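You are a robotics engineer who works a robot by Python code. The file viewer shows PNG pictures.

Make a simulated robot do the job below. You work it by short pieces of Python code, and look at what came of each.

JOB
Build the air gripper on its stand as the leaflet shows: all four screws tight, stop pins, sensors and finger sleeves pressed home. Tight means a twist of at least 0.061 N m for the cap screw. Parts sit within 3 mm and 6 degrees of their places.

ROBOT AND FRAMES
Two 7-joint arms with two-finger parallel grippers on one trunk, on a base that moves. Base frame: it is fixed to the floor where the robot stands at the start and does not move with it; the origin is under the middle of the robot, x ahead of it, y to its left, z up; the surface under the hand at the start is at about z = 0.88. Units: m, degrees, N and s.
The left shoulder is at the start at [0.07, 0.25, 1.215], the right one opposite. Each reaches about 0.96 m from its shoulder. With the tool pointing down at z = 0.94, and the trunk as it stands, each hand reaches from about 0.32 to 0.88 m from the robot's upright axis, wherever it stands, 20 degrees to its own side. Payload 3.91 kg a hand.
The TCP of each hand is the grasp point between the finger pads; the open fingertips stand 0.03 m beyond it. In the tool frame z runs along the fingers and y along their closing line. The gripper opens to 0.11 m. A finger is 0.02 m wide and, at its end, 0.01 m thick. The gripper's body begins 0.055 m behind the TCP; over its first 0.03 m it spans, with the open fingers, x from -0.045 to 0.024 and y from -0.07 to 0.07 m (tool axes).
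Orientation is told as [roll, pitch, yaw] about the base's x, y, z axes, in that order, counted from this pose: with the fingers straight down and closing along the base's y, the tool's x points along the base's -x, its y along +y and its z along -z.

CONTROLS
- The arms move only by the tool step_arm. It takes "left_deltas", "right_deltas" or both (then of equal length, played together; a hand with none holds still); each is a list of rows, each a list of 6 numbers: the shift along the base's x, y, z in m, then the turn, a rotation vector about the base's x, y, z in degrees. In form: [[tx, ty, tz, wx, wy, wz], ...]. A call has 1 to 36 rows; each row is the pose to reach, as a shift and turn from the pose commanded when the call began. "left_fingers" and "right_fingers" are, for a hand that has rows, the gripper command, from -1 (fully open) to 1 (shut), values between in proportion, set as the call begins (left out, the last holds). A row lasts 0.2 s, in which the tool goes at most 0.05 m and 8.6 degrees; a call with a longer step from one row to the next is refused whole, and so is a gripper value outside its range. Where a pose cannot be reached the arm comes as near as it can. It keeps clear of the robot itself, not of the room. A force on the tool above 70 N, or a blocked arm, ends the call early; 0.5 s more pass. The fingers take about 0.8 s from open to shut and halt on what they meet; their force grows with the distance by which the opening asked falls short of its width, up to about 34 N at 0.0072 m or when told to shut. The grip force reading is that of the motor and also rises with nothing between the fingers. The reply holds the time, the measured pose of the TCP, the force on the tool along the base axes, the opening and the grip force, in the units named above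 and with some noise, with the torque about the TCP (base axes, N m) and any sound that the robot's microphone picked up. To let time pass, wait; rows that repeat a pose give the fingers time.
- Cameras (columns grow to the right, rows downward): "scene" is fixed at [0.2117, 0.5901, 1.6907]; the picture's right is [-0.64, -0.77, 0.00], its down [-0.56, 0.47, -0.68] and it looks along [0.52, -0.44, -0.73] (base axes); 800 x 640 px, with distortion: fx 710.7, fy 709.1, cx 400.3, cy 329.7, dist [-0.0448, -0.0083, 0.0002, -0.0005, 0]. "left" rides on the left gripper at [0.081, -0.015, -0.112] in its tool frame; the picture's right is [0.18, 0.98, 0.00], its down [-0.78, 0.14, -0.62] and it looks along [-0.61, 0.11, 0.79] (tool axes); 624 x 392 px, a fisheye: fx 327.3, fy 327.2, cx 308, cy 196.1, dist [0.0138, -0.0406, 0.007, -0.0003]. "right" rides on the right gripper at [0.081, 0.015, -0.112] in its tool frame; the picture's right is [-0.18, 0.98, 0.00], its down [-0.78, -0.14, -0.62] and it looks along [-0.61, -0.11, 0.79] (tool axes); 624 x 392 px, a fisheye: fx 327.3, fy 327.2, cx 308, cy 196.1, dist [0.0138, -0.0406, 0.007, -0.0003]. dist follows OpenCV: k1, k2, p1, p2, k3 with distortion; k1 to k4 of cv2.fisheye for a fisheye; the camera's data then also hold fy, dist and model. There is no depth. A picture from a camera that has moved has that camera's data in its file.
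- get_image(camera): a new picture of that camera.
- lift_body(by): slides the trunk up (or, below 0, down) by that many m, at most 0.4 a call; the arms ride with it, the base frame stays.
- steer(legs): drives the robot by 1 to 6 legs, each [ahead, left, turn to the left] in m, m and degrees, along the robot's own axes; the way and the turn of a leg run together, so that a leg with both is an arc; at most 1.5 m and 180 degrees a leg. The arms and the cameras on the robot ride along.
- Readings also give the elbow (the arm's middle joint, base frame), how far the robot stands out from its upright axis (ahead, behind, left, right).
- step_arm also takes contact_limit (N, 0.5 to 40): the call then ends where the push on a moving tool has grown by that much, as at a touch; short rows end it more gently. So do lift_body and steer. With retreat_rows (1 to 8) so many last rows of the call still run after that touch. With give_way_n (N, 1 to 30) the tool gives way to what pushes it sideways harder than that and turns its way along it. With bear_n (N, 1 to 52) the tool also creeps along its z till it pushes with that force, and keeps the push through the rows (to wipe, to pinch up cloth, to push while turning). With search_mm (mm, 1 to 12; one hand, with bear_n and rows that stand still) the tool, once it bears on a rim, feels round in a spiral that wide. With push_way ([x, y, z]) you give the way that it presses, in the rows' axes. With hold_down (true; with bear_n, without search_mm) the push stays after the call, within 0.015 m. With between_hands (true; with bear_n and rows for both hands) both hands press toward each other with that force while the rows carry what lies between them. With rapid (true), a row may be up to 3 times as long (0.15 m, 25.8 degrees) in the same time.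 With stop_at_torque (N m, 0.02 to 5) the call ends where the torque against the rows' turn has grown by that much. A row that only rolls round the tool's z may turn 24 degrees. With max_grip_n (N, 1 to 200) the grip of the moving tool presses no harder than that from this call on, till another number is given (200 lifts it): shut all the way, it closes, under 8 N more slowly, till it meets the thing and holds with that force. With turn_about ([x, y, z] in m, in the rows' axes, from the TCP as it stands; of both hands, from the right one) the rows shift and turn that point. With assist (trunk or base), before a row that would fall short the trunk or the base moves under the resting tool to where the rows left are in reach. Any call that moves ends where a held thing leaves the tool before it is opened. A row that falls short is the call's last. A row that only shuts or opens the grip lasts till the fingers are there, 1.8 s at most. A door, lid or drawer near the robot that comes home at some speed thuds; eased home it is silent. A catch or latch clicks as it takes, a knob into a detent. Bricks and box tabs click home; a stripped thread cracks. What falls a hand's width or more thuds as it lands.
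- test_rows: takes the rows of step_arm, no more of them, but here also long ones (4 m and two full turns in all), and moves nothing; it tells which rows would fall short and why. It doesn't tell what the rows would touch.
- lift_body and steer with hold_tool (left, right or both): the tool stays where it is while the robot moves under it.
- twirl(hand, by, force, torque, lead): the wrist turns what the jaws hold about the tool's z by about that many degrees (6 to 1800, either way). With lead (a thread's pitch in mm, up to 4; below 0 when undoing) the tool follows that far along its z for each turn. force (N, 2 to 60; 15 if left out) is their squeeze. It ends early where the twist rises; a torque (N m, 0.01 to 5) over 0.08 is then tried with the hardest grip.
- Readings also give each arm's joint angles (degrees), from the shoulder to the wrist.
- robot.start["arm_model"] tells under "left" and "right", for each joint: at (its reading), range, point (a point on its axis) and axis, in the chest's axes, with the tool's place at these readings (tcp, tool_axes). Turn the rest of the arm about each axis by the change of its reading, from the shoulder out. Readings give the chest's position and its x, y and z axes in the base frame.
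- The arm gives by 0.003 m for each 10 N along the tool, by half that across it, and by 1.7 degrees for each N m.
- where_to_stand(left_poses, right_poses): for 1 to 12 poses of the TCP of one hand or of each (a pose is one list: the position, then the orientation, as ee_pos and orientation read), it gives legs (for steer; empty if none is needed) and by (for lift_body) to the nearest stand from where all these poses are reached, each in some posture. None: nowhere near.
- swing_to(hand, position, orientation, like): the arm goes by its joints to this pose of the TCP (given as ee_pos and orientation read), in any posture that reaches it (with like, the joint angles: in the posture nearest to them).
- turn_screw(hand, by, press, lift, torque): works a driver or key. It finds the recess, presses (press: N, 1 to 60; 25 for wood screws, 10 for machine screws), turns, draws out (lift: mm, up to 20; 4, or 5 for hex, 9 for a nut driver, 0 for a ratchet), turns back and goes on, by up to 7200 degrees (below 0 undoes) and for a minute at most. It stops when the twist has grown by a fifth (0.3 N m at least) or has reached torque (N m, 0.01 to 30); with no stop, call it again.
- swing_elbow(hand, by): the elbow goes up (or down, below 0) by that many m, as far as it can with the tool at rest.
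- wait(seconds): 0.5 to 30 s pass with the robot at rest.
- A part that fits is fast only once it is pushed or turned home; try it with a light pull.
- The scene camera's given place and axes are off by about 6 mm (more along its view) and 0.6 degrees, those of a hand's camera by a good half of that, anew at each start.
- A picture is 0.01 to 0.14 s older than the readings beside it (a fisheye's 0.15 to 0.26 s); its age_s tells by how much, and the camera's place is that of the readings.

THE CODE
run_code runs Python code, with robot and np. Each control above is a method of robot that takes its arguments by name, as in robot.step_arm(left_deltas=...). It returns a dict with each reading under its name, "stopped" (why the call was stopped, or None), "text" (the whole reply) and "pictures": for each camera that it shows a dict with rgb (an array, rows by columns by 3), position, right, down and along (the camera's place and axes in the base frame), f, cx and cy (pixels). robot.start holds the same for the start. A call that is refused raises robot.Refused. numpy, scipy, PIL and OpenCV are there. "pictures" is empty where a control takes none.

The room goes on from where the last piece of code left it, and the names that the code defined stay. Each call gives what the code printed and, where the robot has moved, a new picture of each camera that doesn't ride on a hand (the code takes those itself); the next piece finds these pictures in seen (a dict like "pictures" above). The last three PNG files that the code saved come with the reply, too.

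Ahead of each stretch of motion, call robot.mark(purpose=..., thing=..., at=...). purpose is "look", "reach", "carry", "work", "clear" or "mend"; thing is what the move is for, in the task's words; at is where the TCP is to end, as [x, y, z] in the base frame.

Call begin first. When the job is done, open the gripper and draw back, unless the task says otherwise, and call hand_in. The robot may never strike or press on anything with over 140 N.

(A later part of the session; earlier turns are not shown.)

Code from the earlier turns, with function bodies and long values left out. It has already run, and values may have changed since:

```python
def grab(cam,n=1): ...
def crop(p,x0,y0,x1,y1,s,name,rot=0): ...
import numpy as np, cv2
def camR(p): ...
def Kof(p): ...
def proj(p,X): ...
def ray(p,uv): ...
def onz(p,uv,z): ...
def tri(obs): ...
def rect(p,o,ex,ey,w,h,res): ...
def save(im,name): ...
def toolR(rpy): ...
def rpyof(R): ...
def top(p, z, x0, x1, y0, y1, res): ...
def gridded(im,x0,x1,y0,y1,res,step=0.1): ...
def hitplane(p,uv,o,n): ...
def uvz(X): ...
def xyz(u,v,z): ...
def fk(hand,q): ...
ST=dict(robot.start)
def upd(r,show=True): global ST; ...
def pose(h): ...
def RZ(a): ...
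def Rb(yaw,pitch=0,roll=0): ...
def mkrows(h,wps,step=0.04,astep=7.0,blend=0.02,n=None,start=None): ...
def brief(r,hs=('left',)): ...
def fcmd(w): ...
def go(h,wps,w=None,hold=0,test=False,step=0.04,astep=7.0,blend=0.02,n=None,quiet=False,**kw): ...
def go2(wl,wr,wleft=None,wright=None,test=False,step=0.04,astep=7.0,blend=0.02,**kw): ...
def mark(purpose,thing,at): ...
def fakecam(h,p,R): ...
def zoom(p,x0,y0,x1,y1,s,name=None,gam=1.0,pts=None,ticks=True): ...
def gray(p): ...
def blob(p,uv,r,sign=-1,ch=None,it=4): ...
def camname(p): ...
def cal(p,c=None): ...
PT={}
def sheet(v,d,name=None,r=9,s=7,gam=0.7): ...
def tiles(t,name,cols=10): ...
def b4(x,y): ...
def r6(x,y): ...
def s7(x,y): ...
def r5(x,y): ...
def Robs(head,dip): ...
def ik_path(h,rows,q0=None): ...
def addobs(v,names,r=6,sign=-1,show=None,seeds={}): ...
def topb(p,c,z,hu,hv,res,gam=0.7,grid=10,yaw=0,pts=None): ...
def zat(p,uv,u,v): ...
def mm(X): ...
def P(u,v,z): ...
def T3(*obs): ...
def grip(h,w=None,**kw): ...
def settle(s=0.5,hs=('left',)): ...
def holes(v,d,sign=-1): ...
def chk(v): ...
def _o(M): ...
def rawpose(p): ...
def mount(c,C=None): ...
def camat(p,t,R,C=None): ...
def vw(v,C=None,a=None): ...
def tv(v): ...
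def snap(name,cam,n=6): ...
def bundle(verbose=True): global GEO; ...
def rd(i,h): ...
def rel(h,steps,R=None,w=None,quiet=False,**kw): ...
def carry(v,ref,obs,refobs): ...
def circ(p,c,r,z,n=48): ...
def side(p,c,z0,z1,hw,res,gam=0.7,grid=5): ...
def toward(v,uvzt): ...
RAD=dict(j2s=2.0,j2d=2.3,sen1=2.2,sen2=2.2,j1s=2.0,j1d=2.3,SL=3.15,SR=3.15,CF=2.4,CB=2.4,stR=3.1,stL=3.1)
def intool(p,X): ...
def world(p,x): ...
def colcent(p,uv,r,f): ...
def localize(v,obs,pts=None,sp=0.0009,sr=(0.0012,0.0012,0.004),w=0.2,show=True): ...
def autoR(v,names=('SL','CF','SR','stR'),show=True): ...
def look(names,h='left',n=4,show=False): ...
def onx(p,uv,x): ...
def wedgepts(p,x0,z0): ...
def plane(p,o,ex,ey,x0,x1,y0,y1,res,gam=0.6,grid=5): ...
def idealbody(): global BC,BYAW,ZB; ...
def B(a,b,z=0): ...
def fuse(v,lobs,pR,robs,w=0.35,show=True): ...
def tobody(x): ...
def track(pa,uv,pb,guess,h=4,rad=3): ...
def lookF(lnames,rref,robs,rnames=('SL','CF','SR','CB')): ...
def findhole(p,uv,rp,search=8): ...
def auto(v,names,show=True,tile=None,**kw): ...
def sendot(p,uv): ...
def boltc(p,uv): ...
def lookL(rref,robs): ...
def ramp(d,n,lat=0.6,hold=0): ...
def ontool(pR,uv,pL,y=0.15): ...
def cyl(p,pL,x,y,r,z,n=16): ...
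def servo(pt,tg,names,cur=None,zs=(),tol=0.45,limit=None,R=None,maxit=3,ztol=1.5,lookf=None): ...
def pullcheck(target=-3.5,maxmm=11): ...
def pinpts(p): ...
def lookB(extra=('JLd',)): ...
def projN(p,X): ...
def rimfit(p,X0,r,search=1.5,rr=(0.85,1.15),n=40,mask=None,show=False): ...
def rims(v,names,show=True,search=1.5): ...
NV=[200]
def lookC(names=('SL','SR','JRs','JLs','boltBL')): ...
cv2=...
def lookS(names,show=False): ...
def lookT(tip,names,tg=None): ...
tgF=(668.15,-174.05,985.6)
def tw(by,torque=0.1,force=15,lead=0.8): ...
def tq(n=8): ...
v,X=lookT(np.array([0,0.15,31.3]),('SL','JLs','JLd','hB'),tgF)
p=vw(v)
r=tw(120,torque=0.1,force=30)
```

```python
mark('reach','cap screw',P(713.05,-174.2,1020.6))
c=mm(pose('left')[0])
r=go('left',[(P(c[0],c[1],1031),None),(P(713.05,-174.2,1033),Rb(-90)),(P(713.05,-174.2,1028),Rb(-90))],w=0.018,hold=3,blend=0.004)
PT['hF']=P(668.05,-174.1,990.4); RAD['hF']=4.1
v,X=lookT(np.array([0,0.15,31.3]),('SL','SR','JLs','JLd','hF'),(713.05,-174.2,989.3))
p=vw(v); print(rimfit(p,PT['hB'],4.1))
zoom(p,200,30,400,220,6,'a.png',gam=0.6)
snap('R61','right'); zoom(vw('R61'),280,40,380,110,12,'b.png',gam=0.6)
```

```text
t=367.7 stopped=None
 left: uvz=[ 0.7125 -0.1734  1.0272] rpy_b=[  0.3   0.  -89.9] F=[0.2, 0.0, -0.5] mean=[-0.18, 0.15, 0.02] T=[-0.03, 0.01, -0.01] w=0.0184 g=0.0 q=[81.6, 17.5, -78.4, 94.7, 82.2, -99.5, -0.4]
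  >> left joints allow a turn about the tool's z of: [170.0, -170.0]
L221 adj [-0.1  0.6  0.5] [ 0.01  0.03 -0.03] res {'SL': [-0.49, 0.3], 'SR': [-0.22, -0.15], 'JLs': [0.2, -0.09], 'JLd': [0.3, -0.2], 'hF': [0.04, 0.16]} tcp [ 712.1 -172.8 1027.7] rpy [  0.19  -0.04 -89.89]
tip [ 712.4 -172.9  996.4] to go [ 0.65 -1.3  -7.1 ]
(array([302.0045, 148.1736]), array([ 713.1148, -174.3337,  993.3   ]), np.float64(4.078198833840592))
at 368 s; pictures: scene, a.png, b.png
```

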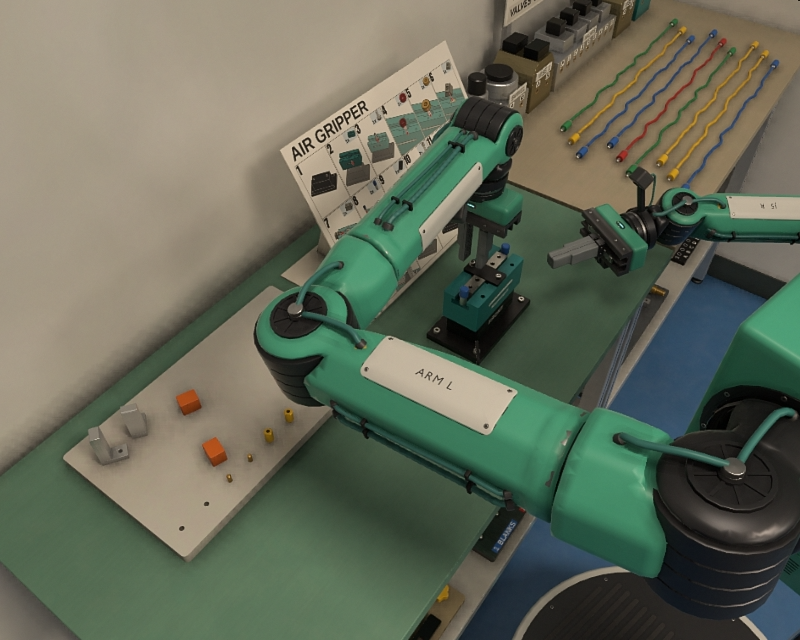

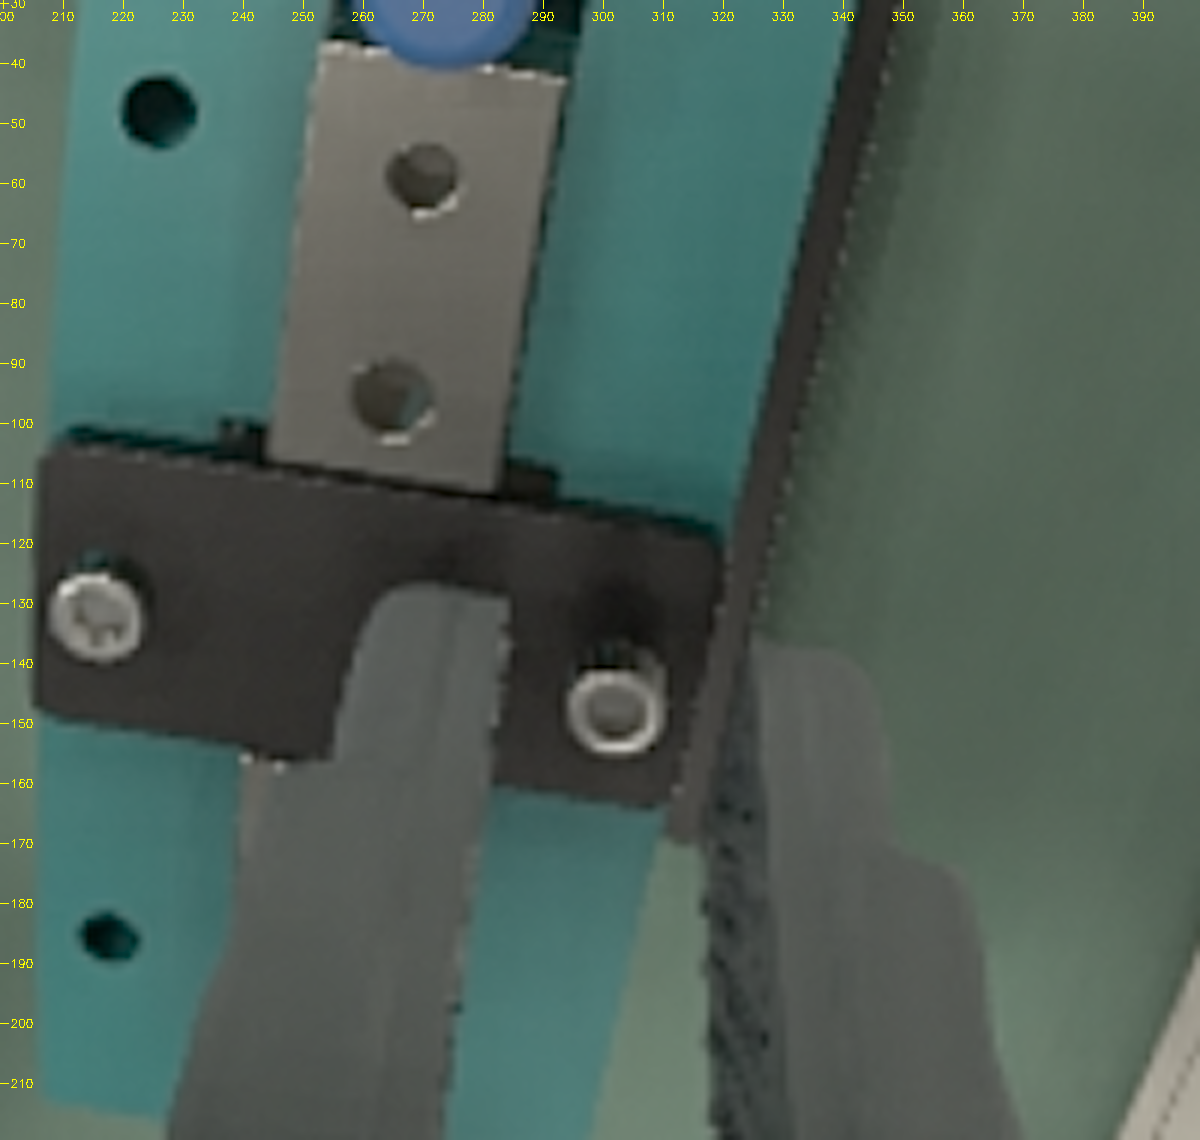

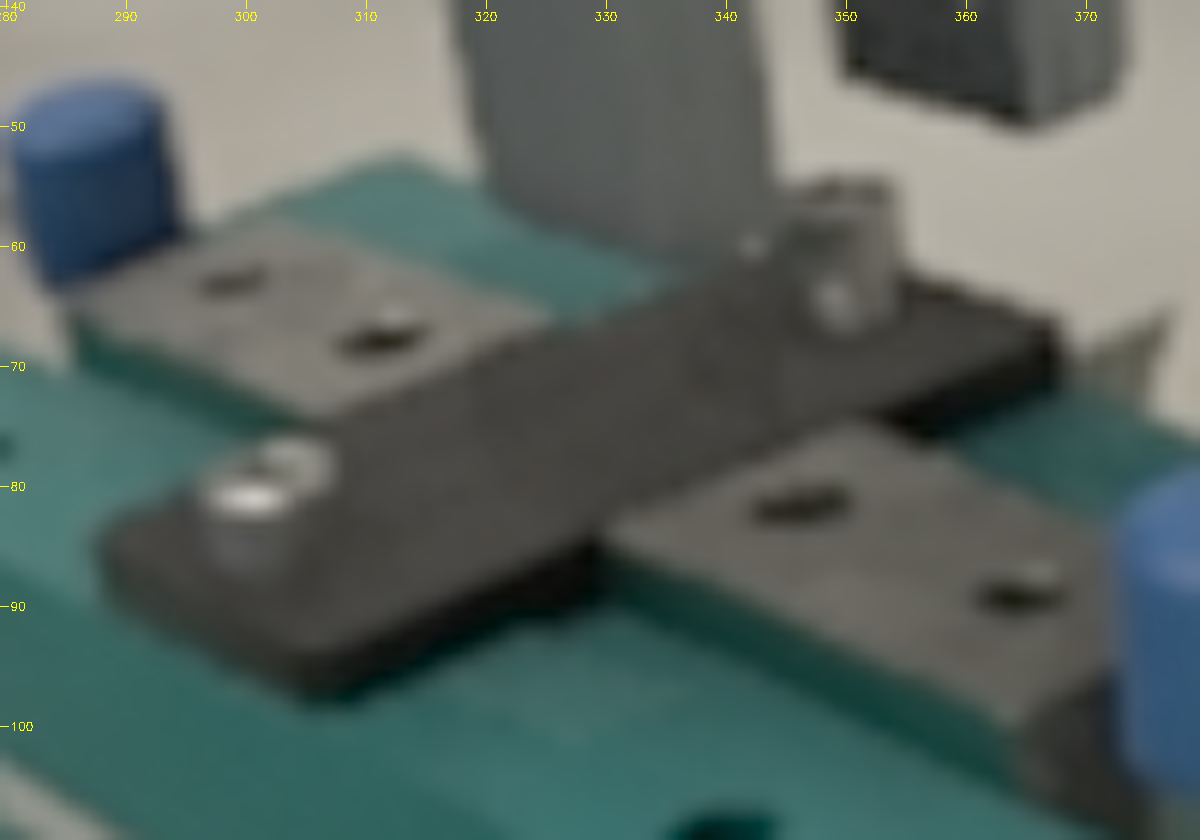

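```python
r=rel('left',ramp((0.6,-1.1,-7.0),2,hold=3),R=Rb(-90),quiet=True)
v,X=lookT(np.array([0,0.15,31.3]),('SL','SR','JLs','JLd','hF'),(713.05,-174.3,989.3))
e=np.array((713.05,-174.3,989.3))-X
if np.hypot(e[0],e[1])<0.8 and abs(e[2])<0.8:
    mark('work','cap screw',P(713.05,-174.3,1018))
    r=tw(1440,torque=0.1,force=30)
```

```text
L222 adj [0.  0.4 1.2] [ 0.    0.02 -0.06] res {'SL': [-0.31, 0.38], 'SR': [-0.22, -0.04], 'JLs': [0.09, -0.29], 'JLd': [0.44, 0.04], 'hF': [0.02, -0.04]} tcp [ 712.4 -173.4 1021.3] rpy [  0.24   0.11 -89.95]
tip [ 712.7 -173.4  990. ] to go [ 0.35 -0.9  -0.7 ]
at 369 s; pictures: scene
```

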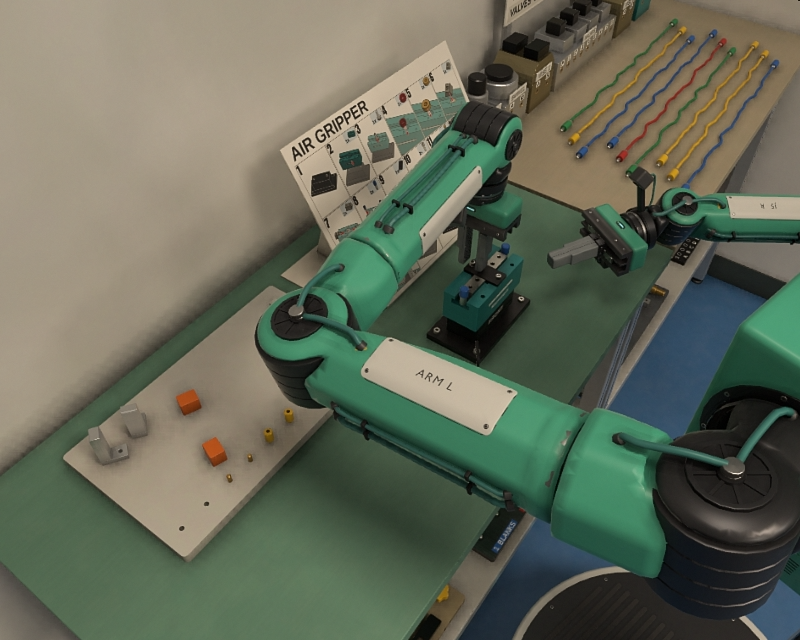

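```python
r=rel('left',[(0.25,-0.6,-0.6)]*3,quiet=True)
v,X=lookT(np.array([0,0.15,31.3]),('SL','SR','JLs','JLd','hF'),(713.05,-174.3,989.3))
mark('work','cap screw',P(713.05,-174.3,1018))
r=tw(1440,torque=0.1,force=30)
snap('L62','left'); snap('R62','right')
zoom(vw('L62'),200,30,440,220,5,'a.png',gam=0.6)
zoom(vw('R62'),280,40,380,110,12,'b.png',gam=0.6)
```

```text
L223 adj [0.8 0.2 1.3] [0.01 0.02 0.01] res {'SL': [-0.37, 0.3], 'SR': [-0.06, -0.07], 'JLs': [0.27, -0.15], 'JLd': [0.22, -0.05], 'hF': [-0.09, 0.02]} tcp [ 712.8 -173.8 1020.5] rpy [  0.22   0.04 -89.91]
tip [ 713.1 -173.8  989.2] to go [-0.05 -0.5   0.1 ]
t=433.1 stopped=None
 left: uvz=[ 0.7134 -0.1746  1.0183] rpy_b=[ -0.5   0.1 118.9] F=[0.5, 0.4, 0.2] mean=[-0.14, 0.26, 0.09] T=[0.02, 0.0, 0.02] w=0.0144 g=0.0 q=[76.8, 16.3, -73.6, 94.5, 77.4, -103.4, -152.4]
  >> fingers rolled: 1230.0
  >> strokes: 8
   stopped : None
   time : 433.1
   fingers rolled : 1230.0
   strokes : 8
at 433 s; pictures: scene, a.png, b.png
```

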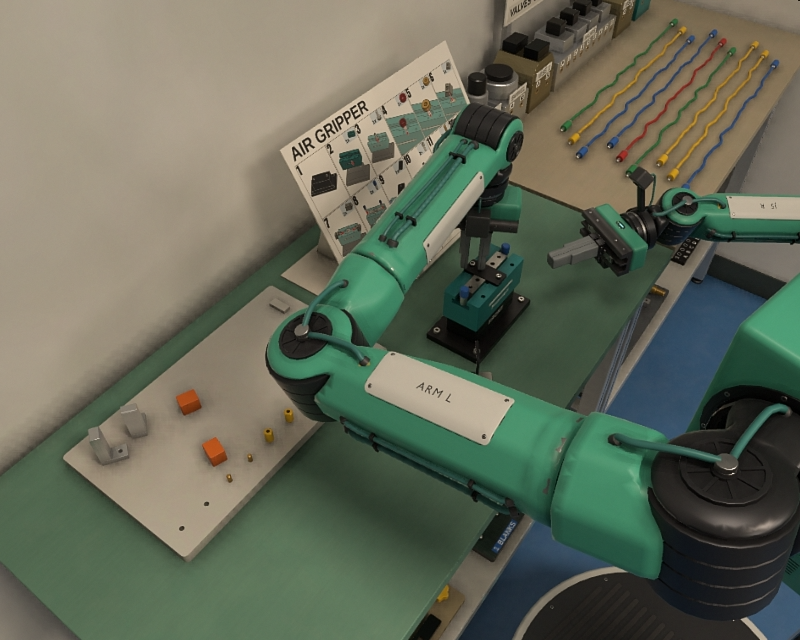

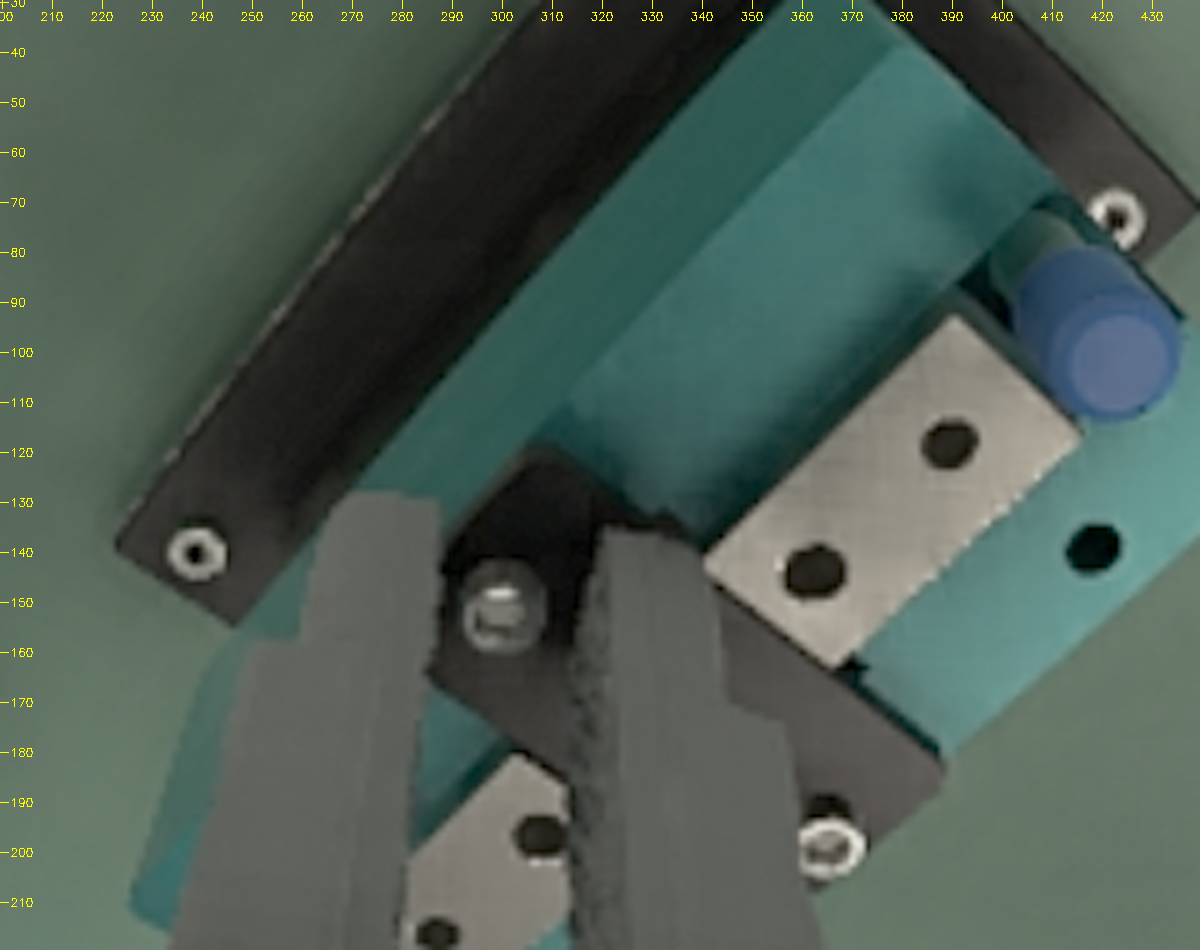

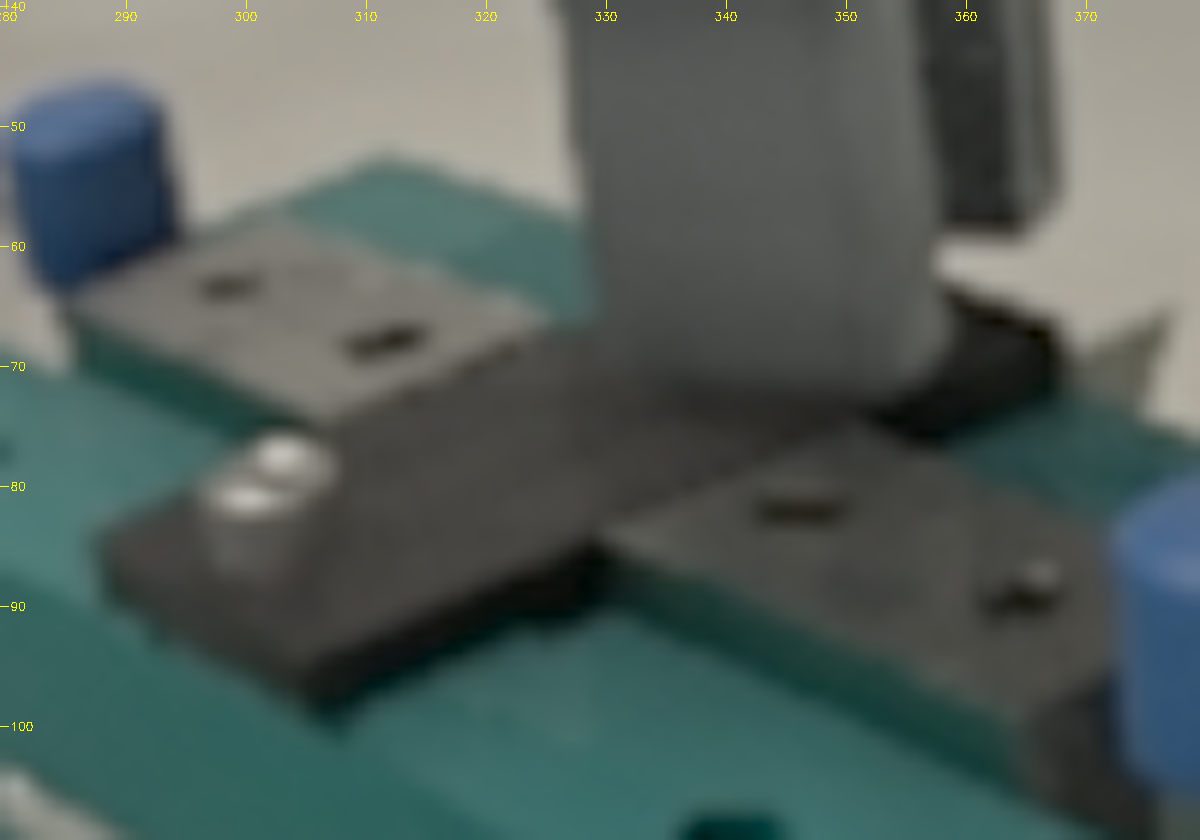

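```python
o=rims('L62',('SR','JRs','JRd','JLs','boltBL'))
p=vw('L62')
for z in(992,991,990.5,990): print(z,rimfit(p,P(713.0,-174.3,z),4.1,search=1.5)[1])
print(intool(p,P(713.0,-174.3,990.6)), mm(world(p,(0,0.15,31.3))))
for k in('JRs','JRd','JLs','JLd','SR'): print(k,np.round(tobody(rimfit(p,PT[k],RAD[k])[1]),2))
```

```text
L62 adj [ 1.  -1.1  0.5] [-0.01  0.04 -0.34] res {'SR': [-0.15, 0.27], 'JRs': [0.23, -0.29], 'JRd': [0.01, -0.05], 'JLs': [-0.21, 0.06], 'boltBL': [0.15, 0.02]} tcp [ 713.1 -175.1 1018.7] rpy [ -0.47   0.01 118.82]
992 [ 713.3674 -174.7242  992.    ]
991 [ 713.016  -174.2378  991.    ]
990.5 [ 712.8416 -173.9869  990.5   ]
990 [ 712.6661 -173.7502  990.    ]
[-0.77 -0.08 28.09] [ 713.2 -175.1  987.4]
JRs [  0.42 -40.62   4.85]
JRd [  0.47 -21.78   4.85]
JLs [ 0.07 40.77  4.85]
JLd [ 0.26 21.73  4.85]
SR [-22.39 -42.14  -0.05]
at 433 s; pictures: none, as the robot has not moved
```

```python
r=tw(450,torque=0.1,force=30)
snap('L63','left'); snap('R63','right')
zoom(vw('L63'),200,30,440,220,5,'a.png',gam=0.6)
zoom(vw('R63'),280,40,380,110,12,'b.png',gam=0.6)
```

```text
t=469.2 stopped=the twist at the wrist rose to the torque asked for
 left: uvz=[ 0.7139 -0.1742  1.018 ] rpy_b=[   0.1    0.1 -110.5] F=[0.8, 0.1, -0.1] mean=[-0.13, 0.03, -0.06] T=[0.0, -0.01, 0.01] w=0.0143 g=0.1 q=[68.5, 13.2, -62.7, 94.4, 68.9, -112.2, -24.9]
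  >> fingers rolled: 258.0
  >> strokes: 5
  >> stopped: the twist at the wrist rose to the torque asked for
   stopped : the twist at the wrist rose to the torque asked for
   time : 469.2
   fingers rolled : 258.0
   strokes : 5
at 469 s; pictures: scene, a.png, b.png
```

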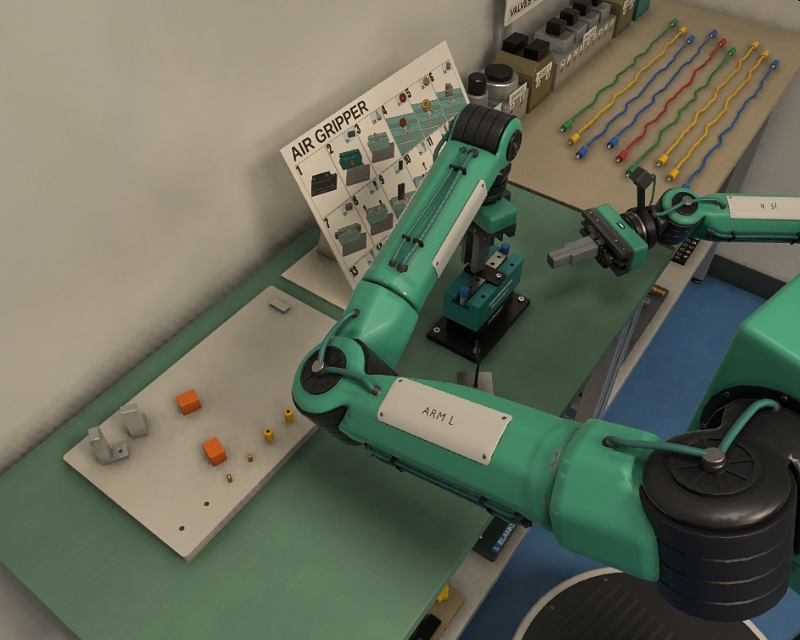

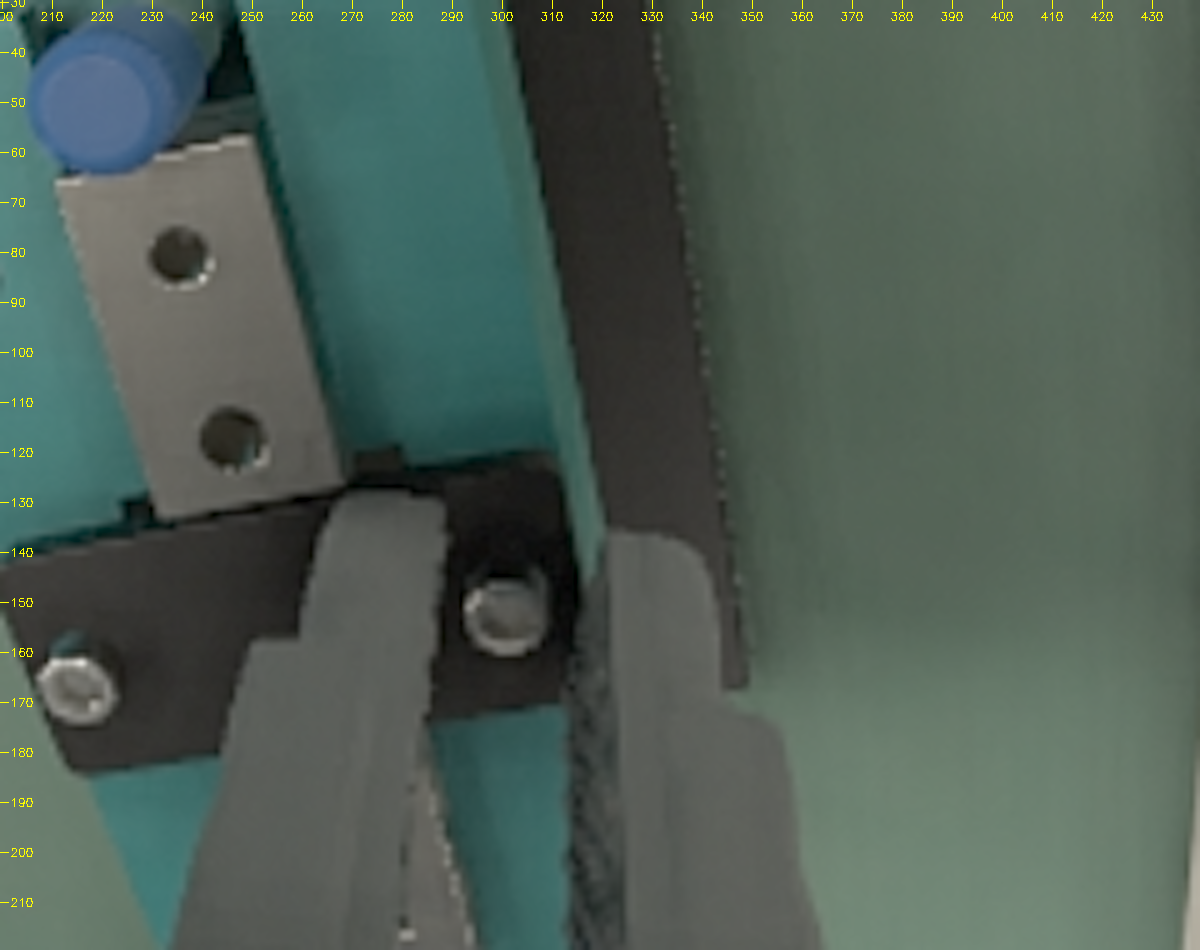

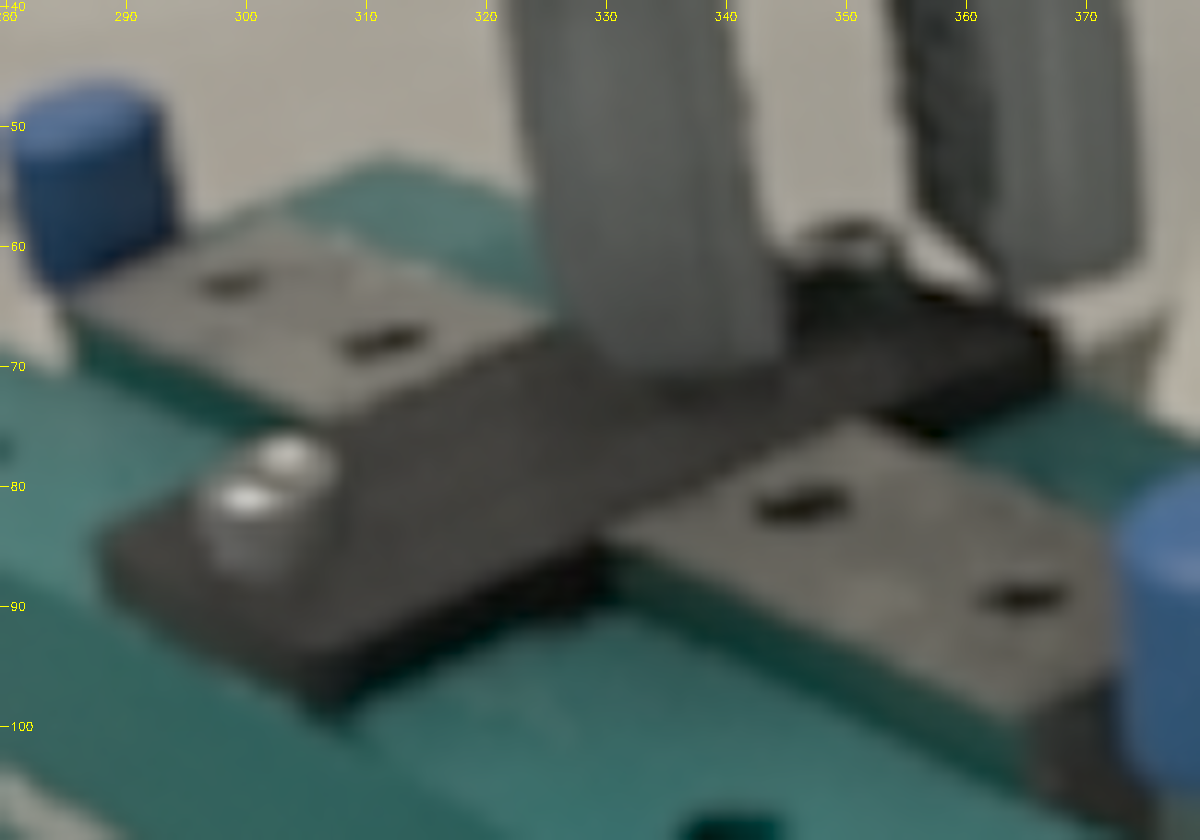

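```python
o=rims('L63',('SL','JLs','JLd','hF'))
p=vw('L63'); autoR('R63',('SL','SR')); pR=vw('R63')
for k,c,uvr in(('F',(668.05,-174.1,990.4),(301.7,79.1)),('B',(713.0,-174.3,990.4),(349.9,59.3))):
    h=rimfit(p,P(*c),4.1,search=1.2); print(k,h,T3(('L63',h[0]),('R63',uvr)))
print(mm(world(p,(0,0.15,31.3))))
zoom(pR,335,48,365,74,30,'b.png',gam=0.55,pts=list(circ(pR,(713.0,-174.3),4.25,990.4,n=24)))
zoom(pR,287,68,317,94,30,'a.png',gam=0.55,pts=list(circ(pR,(668.05,-174.1),4.25,990.4,n=24)))
t=[]
for n in('L44','L45','L20','L15','L25','L36'):
    p=vw(n)
    for v_ in(233.8,273.8):
        uv=proj(p,P(794.7,v_,903)); x,y=int(round(uv[0])),int(round(uv[1]))
        im=np.zeros((60,60,3),np.uint8)
        if 30<x<590 and -10<y<360:
            y0=max(0,y-30); sub=p['rgb'][y0:y+30,x-30:x+30]; im[60-sub.shape[0]:,:sub.shape[1]]=sub
        im=cv2.resize(((im/255.)**0.8*255).astype(np.uint8),None,fx=5,fy=5,interpolation=cv2.INTER_CUBIC)
        cv2.putText(im,'%s %d (%d,%d)'%(n,v_,x,y),(3,14),0,0.45,(255,255,0),1)
        t.append(im)
tiles(t,'c.png',cols=4)
```

```text
L63 adj [-0.2  0.4  0.7] [-0.    0.01 -0.12] res {'SL': [-0.03, 0.17], 'JLs': [0.05, -0.11], 'JLd': [0.17, -0.03], 'hF': [-0.23, -0.01]} tcp [ 713.2 -173.6 1018.3] rpy [   0.04    0.18 -110.6 ]
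R63 adj [-0.2 -0.3 -0.6] [ 0.02  0.   -0.07] res {'SL': [0.06, -0.17], 'SR': [-0.05, 0.15]} tcp [ 606.4 -274.9  991.1] rpy [   0.41   84.07 -122.49]
F (array([214.8534, 167.4337]), array([ 668.2217, -174.1258,  990.4   ]), np.float64(4.067260994019197)) (array([ 668.1, -174.1,  990.5]), [[-0.2, -0.0], [0.1, -0.0]])
B (array([300.6444, 153.0468]), array([ 713.1201, -174.1094,  990.4   ]), np.float64(4.172403974580414)) (array([ 713.1, -174.1,  990.4]), [[-0.0, -0.0], [0.0, -0.0]])
[ 713.4 -173.6  987. ]
at 469 s; pictures: b.png, a.png, c.png
```

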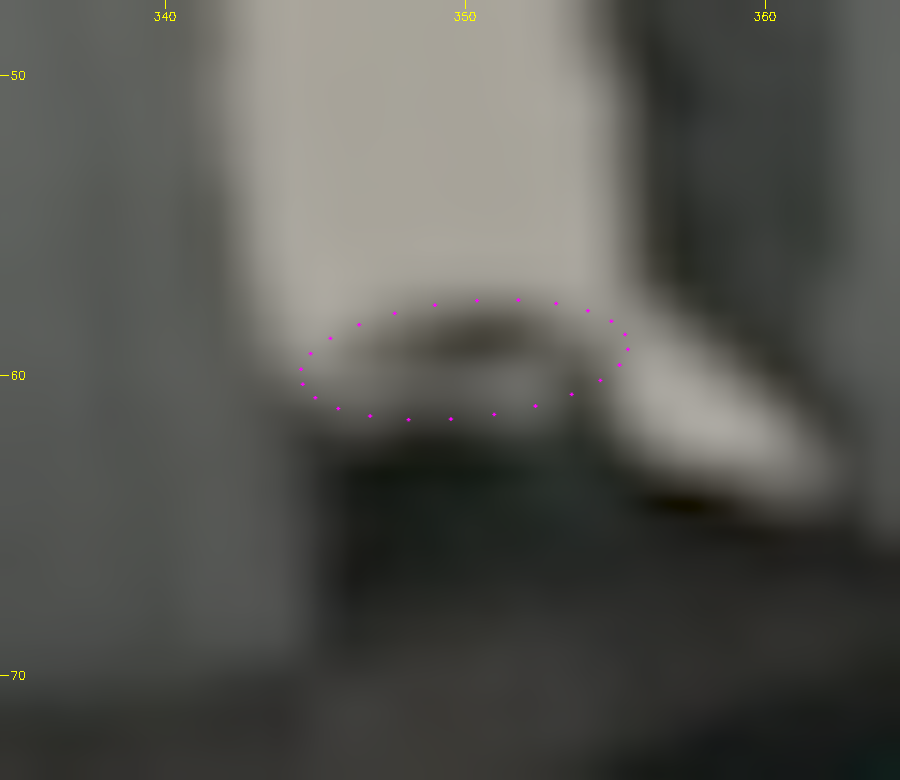

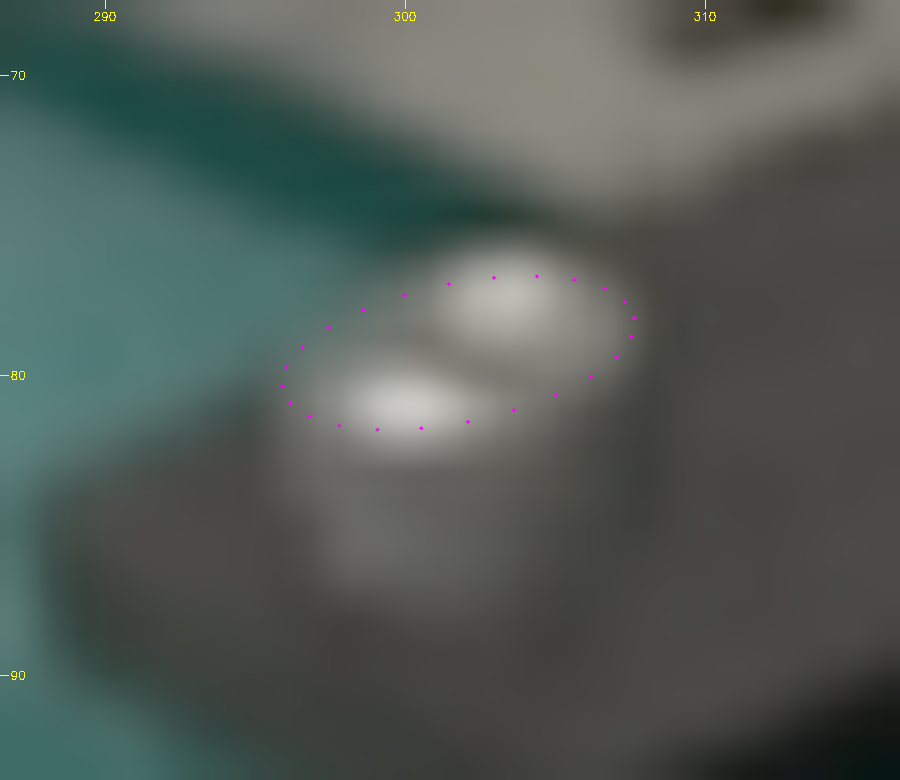

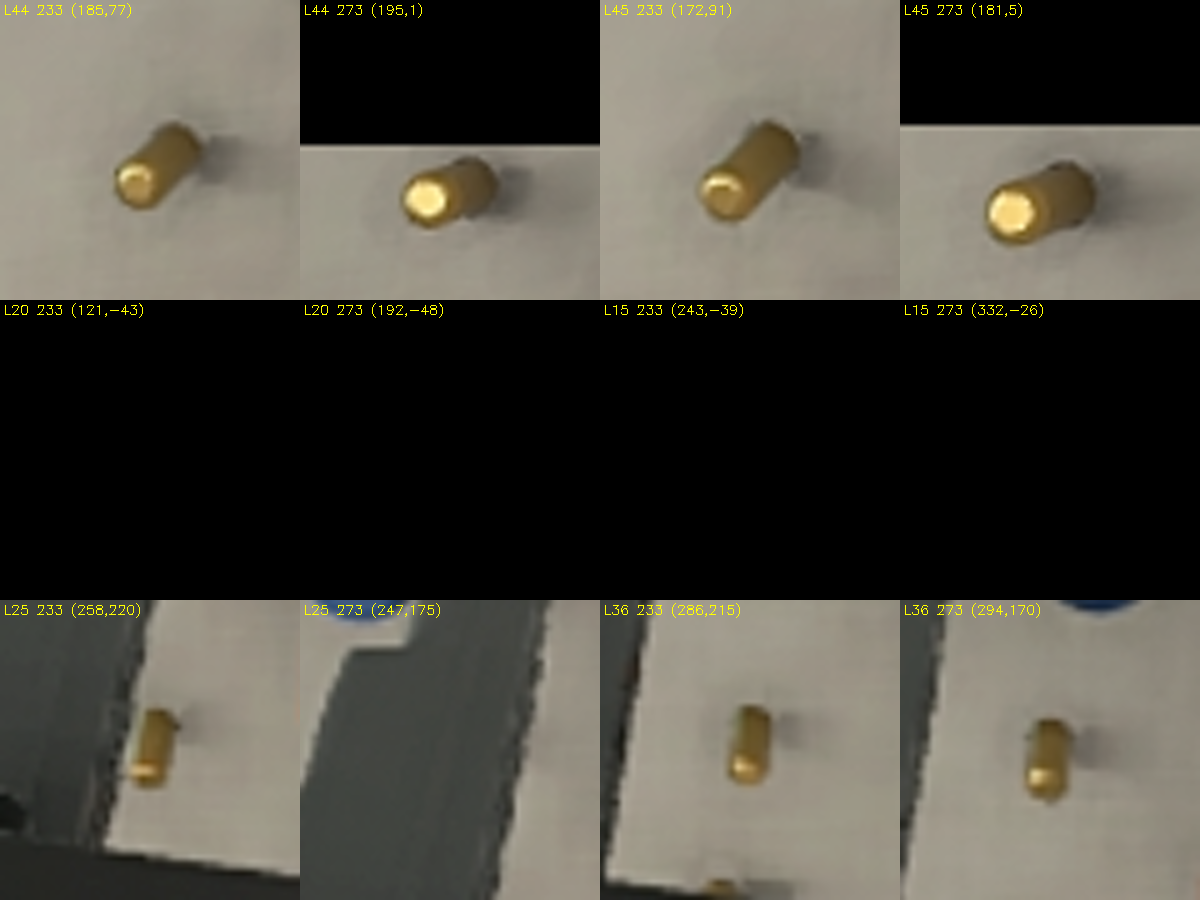

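```python
PT['hB']=P(713.1,-174.15,990.4);PT['hF']=P(668.1,-174.1,990.45)
print(T3(('L44',(181.6,84.0)),('L45',(166.2,99.8)),('L25',(257.2,224.0)),('L36',(284.8,218.2))))
print(T3(('L44',(189.8,10.8)),('L45',(173.2,17.4)),('L36',(292.8,176.2))))
print(ST['left_elbow'],mm(np.array(ST['left_elbow'])), ST['left_joint angles'])
print({k:v['range'] if isinstance(v,dict) and 'range' in v else None for k,v in robot.start['arm_model']['left'].items()} if isinstance(robot.start['arm_model']['left'],dict) else robot.start['arm_model']['left'])
print([j.get('range') for j in robot.start['arm_model']['left']['joints']] if 'joints' in robot.start['arm_model']['left'] else '')
c=mm(pose('left')[0])
x=go('left',[(P(c[0],c[1],1045),None),(P(770,50,1050),Rb(-90)),(P(794.7,233.8,990),Rb(-90)),(P(794.7,233.8,933),Rb(-90))],test=True)
```

```text
(array([793.6, 230.4, 903.8]), [[0.6, -0.2], [2.0, -1.5], [-0.4, 0.5], [-1.0, 0.7]])
(array([793.6, 269.1, 904.9]), [[-0.1, -0.4], [2.3, -1.0], [-1.3, 1.0]])
[0.605, 0.3253, 1.0796] [ 665.1  171.6 1079.6] [68.5, 13.2, -62.7, 94.4, 68.9, -112.2, -24.9]
{'at': None, 'range': None, 'point': None, 'axis': None, 'slides': None, 'tcp': None, 'tool_axes': None}

14 rows; every row is in reach
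at 469 s; pictures: scene
```

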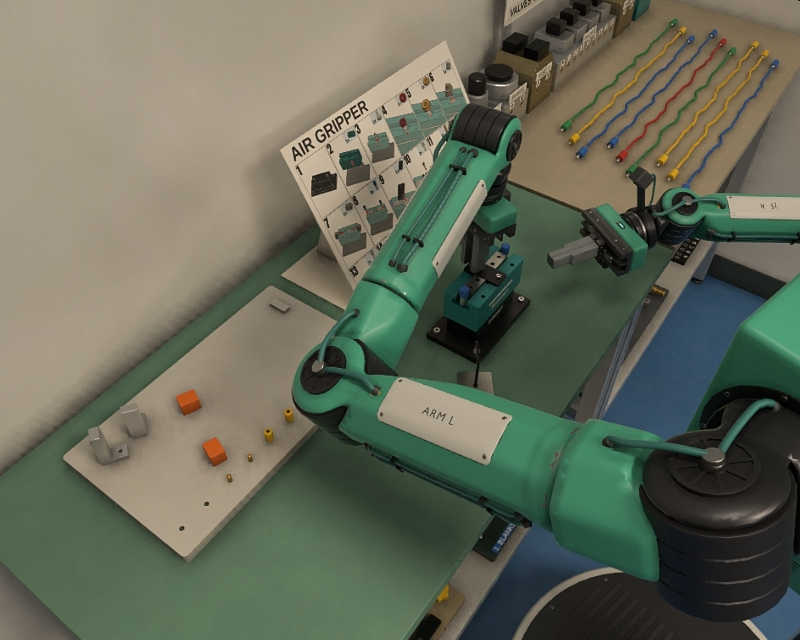

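```python
print(robot.start['arm_model']['left']['range'])
mark('reach','dowel',P(794,231,932))
c=mm(pose('left')[0])
r=go('left',[(P(c[0],c[1],1048),None),(P(770,50,1050),Rb(-90)),(P(794,231,1000),Rb(-90)),(P(794,231,958),Rb(-90))],w=0.016,hold=3)
print(mm(np.array(ST['left_elbow'])))
snap('L64','left')
p=vw('L64'); zoom(p,230,0,390,220,5,'a.png',gam=0.7,pts=[proj(p,X) for X in(PT['sen2'],P(793.6,230.4,904.5),P(793.6,269.8,904.5))])
```

```text
[[-66.0, 170.0], [-23.0, 147.0], [-147.0, 147.0], [2.0, 144.0], [-164.0, 164.0], [-115.0, 115.0], [-172.0, 172.0]]
t=473.3 stopped=None
 left: uvz=[0.7926 0.2298 0.958 ] rpy_b=[  0.   -0.3 -90.2] F=[0.3, -0.4, 0.7] mean=[0.13, -0.08, -0.06] T=[-0.03, -0.02, -0.02] w=0.016 g=0.0 q=[69.9, 67.4, -73.6, 103.9, 82.2, -89.3, -41.0]
  >> left joints allow a turn about the tool's z of: [130.0, -210.0]
[ 533.1  498.7 1156.9]
at 473 s; pictures: scene, a.png
```

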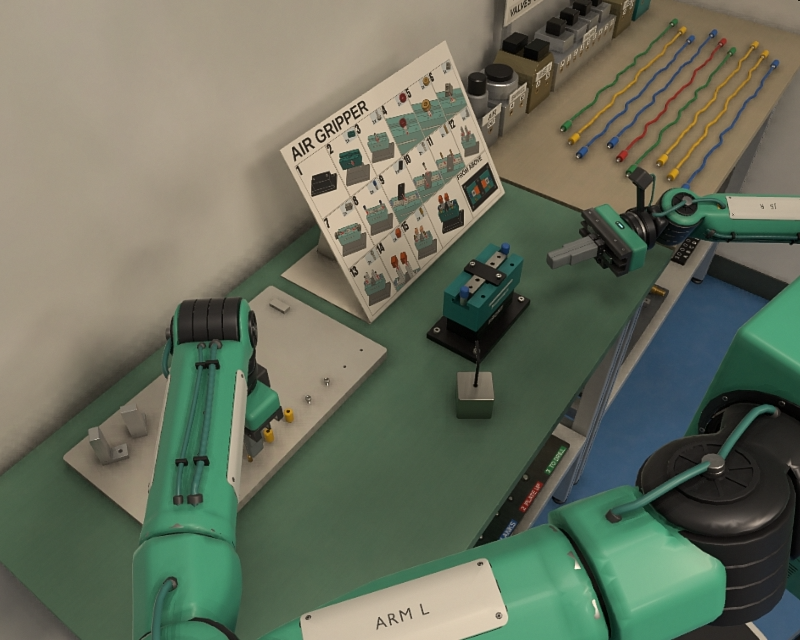

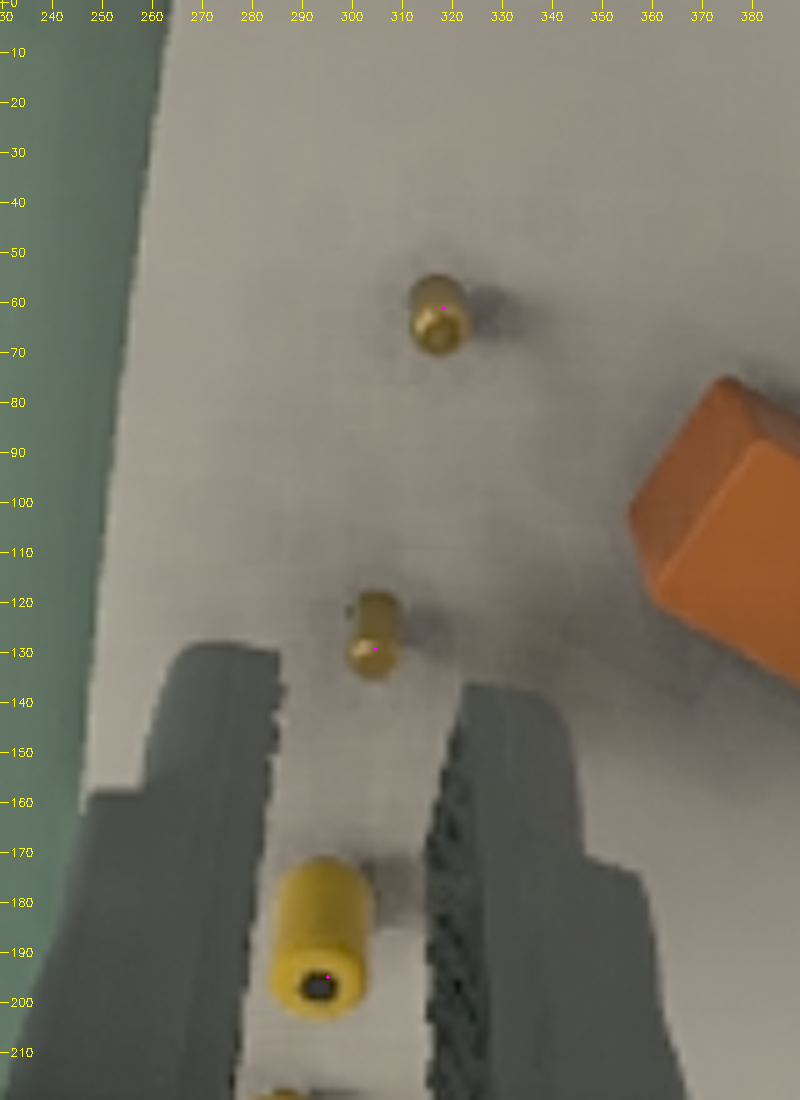

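```python
p=vw('L64')
s=sendot(p,(293.5,197)); localize('L64',{'sen2':s}); p=vw('L64')
for z in(903,904,905,906,907): print(z,mm(onz(p,(304.2,130.9),z/1e3)),mm(onz(p,(317.2,65.3),z/1e3)))
# base of the dowels on the tray: near edge of the foot + radius
print(mm(onz(p,(305.6,117.8),0.8948)),mm(onz(p,(317.8,54.5),0.8948)))
print(T3(('L64',(304.2,130.9)),('L44',(181.6,84.0)),('L25',(257.2,224.0)),('L36',(284.8,218.2))))
print(T3(('L64',(317.2,65.3)),('L44',(189.8,10.8)),('L36',(292.8,176.2))))
zoom(p,290,108,320,143,24,'a.png',gam=0.7)
zoom(p,303,45,333,80,24,'b.png',gam=0.7)
```

```text
L64 adj [ 0.8  1.1 -0.7] [ 0.01 -0.    0.03] res {'sen2': [0.02, -0.03]} tcp [792.8 231.7 956.8] rpy [  0.03  -0.31 -90.07]
903 [794.4 230.  903. ] [794.3 268.4 903. ]
904 [794.4 230.6 904. ] [794.2 268.7 904. ]
905 [794.3 231.1 905. ] [794.1 269.  905. ]
906 [794.2 231.6 906. ] [794.1 269.2 906. ]
907 [794.1 232.1 907. ] [794.  269.5 907. ]
[794.4 234.3 894.8] [794.1 272.1 894.8]
(array([794. , 230.8, 904. ]), [[-0.6, -0.5], [1.3, -0.7], [0.0, 0.3], [-0.4, 0.6]])
(array([794. , 269. , 904.4]), [[-0.2, -0.5], [1.2, -0.3], [-0.6, 0.7]])
at 473 s; pictures: a.png, b.png
```

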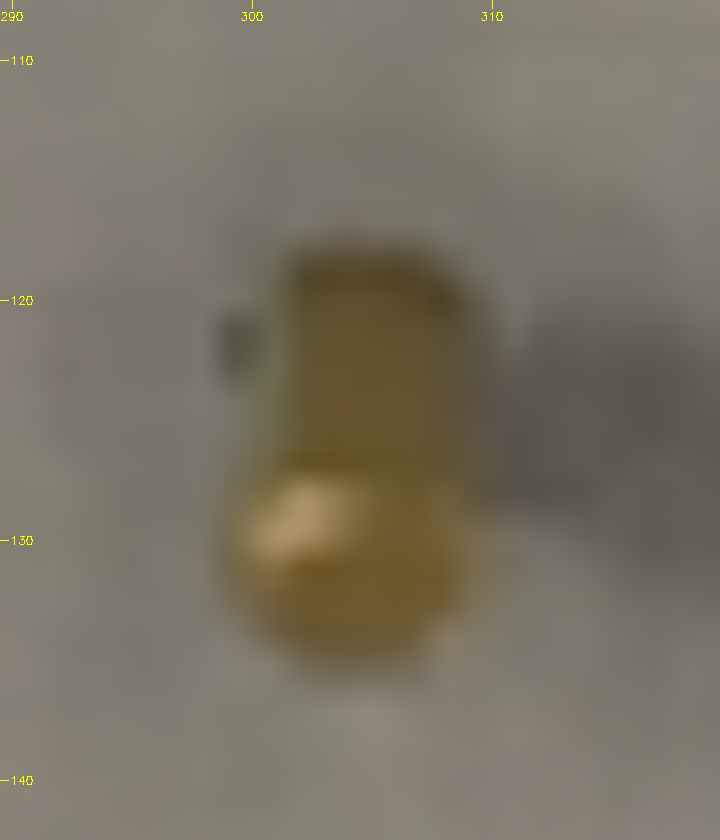

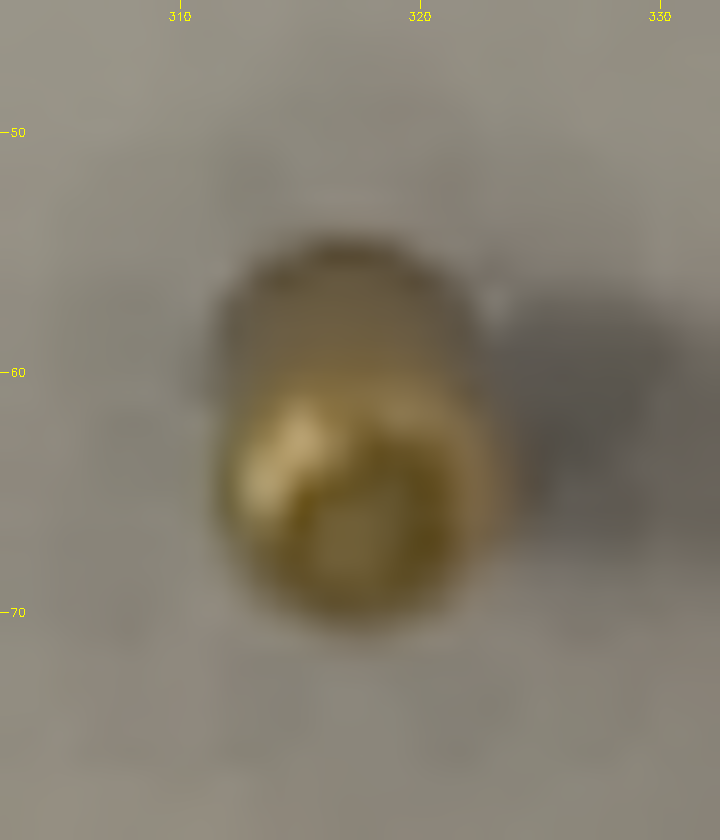

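```python
PT['dw1']=P(794.3,231.1,904.7);PT['dw2']=P(794.1,269.0,904.7);RAD['dw1']=RAD['dw2']=3.0
def lookD(names,show=False):
    NV[0]+=1; v='L%d'%NV[0]; snap(v,'left'); p=vw(v); o={}
    for k in names:
        if k.startswith('sen'): o[k]=sendot(p,proj(p,PT[k]))
        else: o[k]=rimfit(p,PT[k],RAD[k],search=2.0,mask=lambda a:a>160 or a<20)[0]
    localize(v,o); p=vw(v); t=intool(p,PT[names[0]]); print('in tool',t)
    if show: zoom(p,260,50,350,240,6,'a.png',gam=0.6,pts=list(o.values()))
    return v,t
r=rel('left',ramp((1.2,-0.5,-26.2),4,hold=3),R=Rb(-90))
v,t=lookD(('dw1','dw2'),show=True)
```

```text
t=474.8 stopped=None
 left: uvz=[0.7939 0.23   0.9324] rpy_b=[ -0.1   0.1 -89.9] F=[0.2, 0.2, -0.4] mean=[0.05, 0.06, -0.07] T=[-0.01, -0.03, -0.03] w=0.016 g=0.0 q=[67.6, 66.7, -74.5, 103.0, 80.2, -86.9, -40.7]
  >> left joints allow a turn about the tool's z of: [130.0, -210.0]
L224 adj [-0.1 -1.7 -2.3] [0.   0.   0.15] res {'dw1': [0.11, -0.17], 'dw2': [-0.1, 0.16]} tcp [793.9 228.8 929.5] rpy [ -0.01   0.16 -89.7 ]
in tool [ 2.27  0.43 24.85]
at 475 s; pictures: scene, a.png
```

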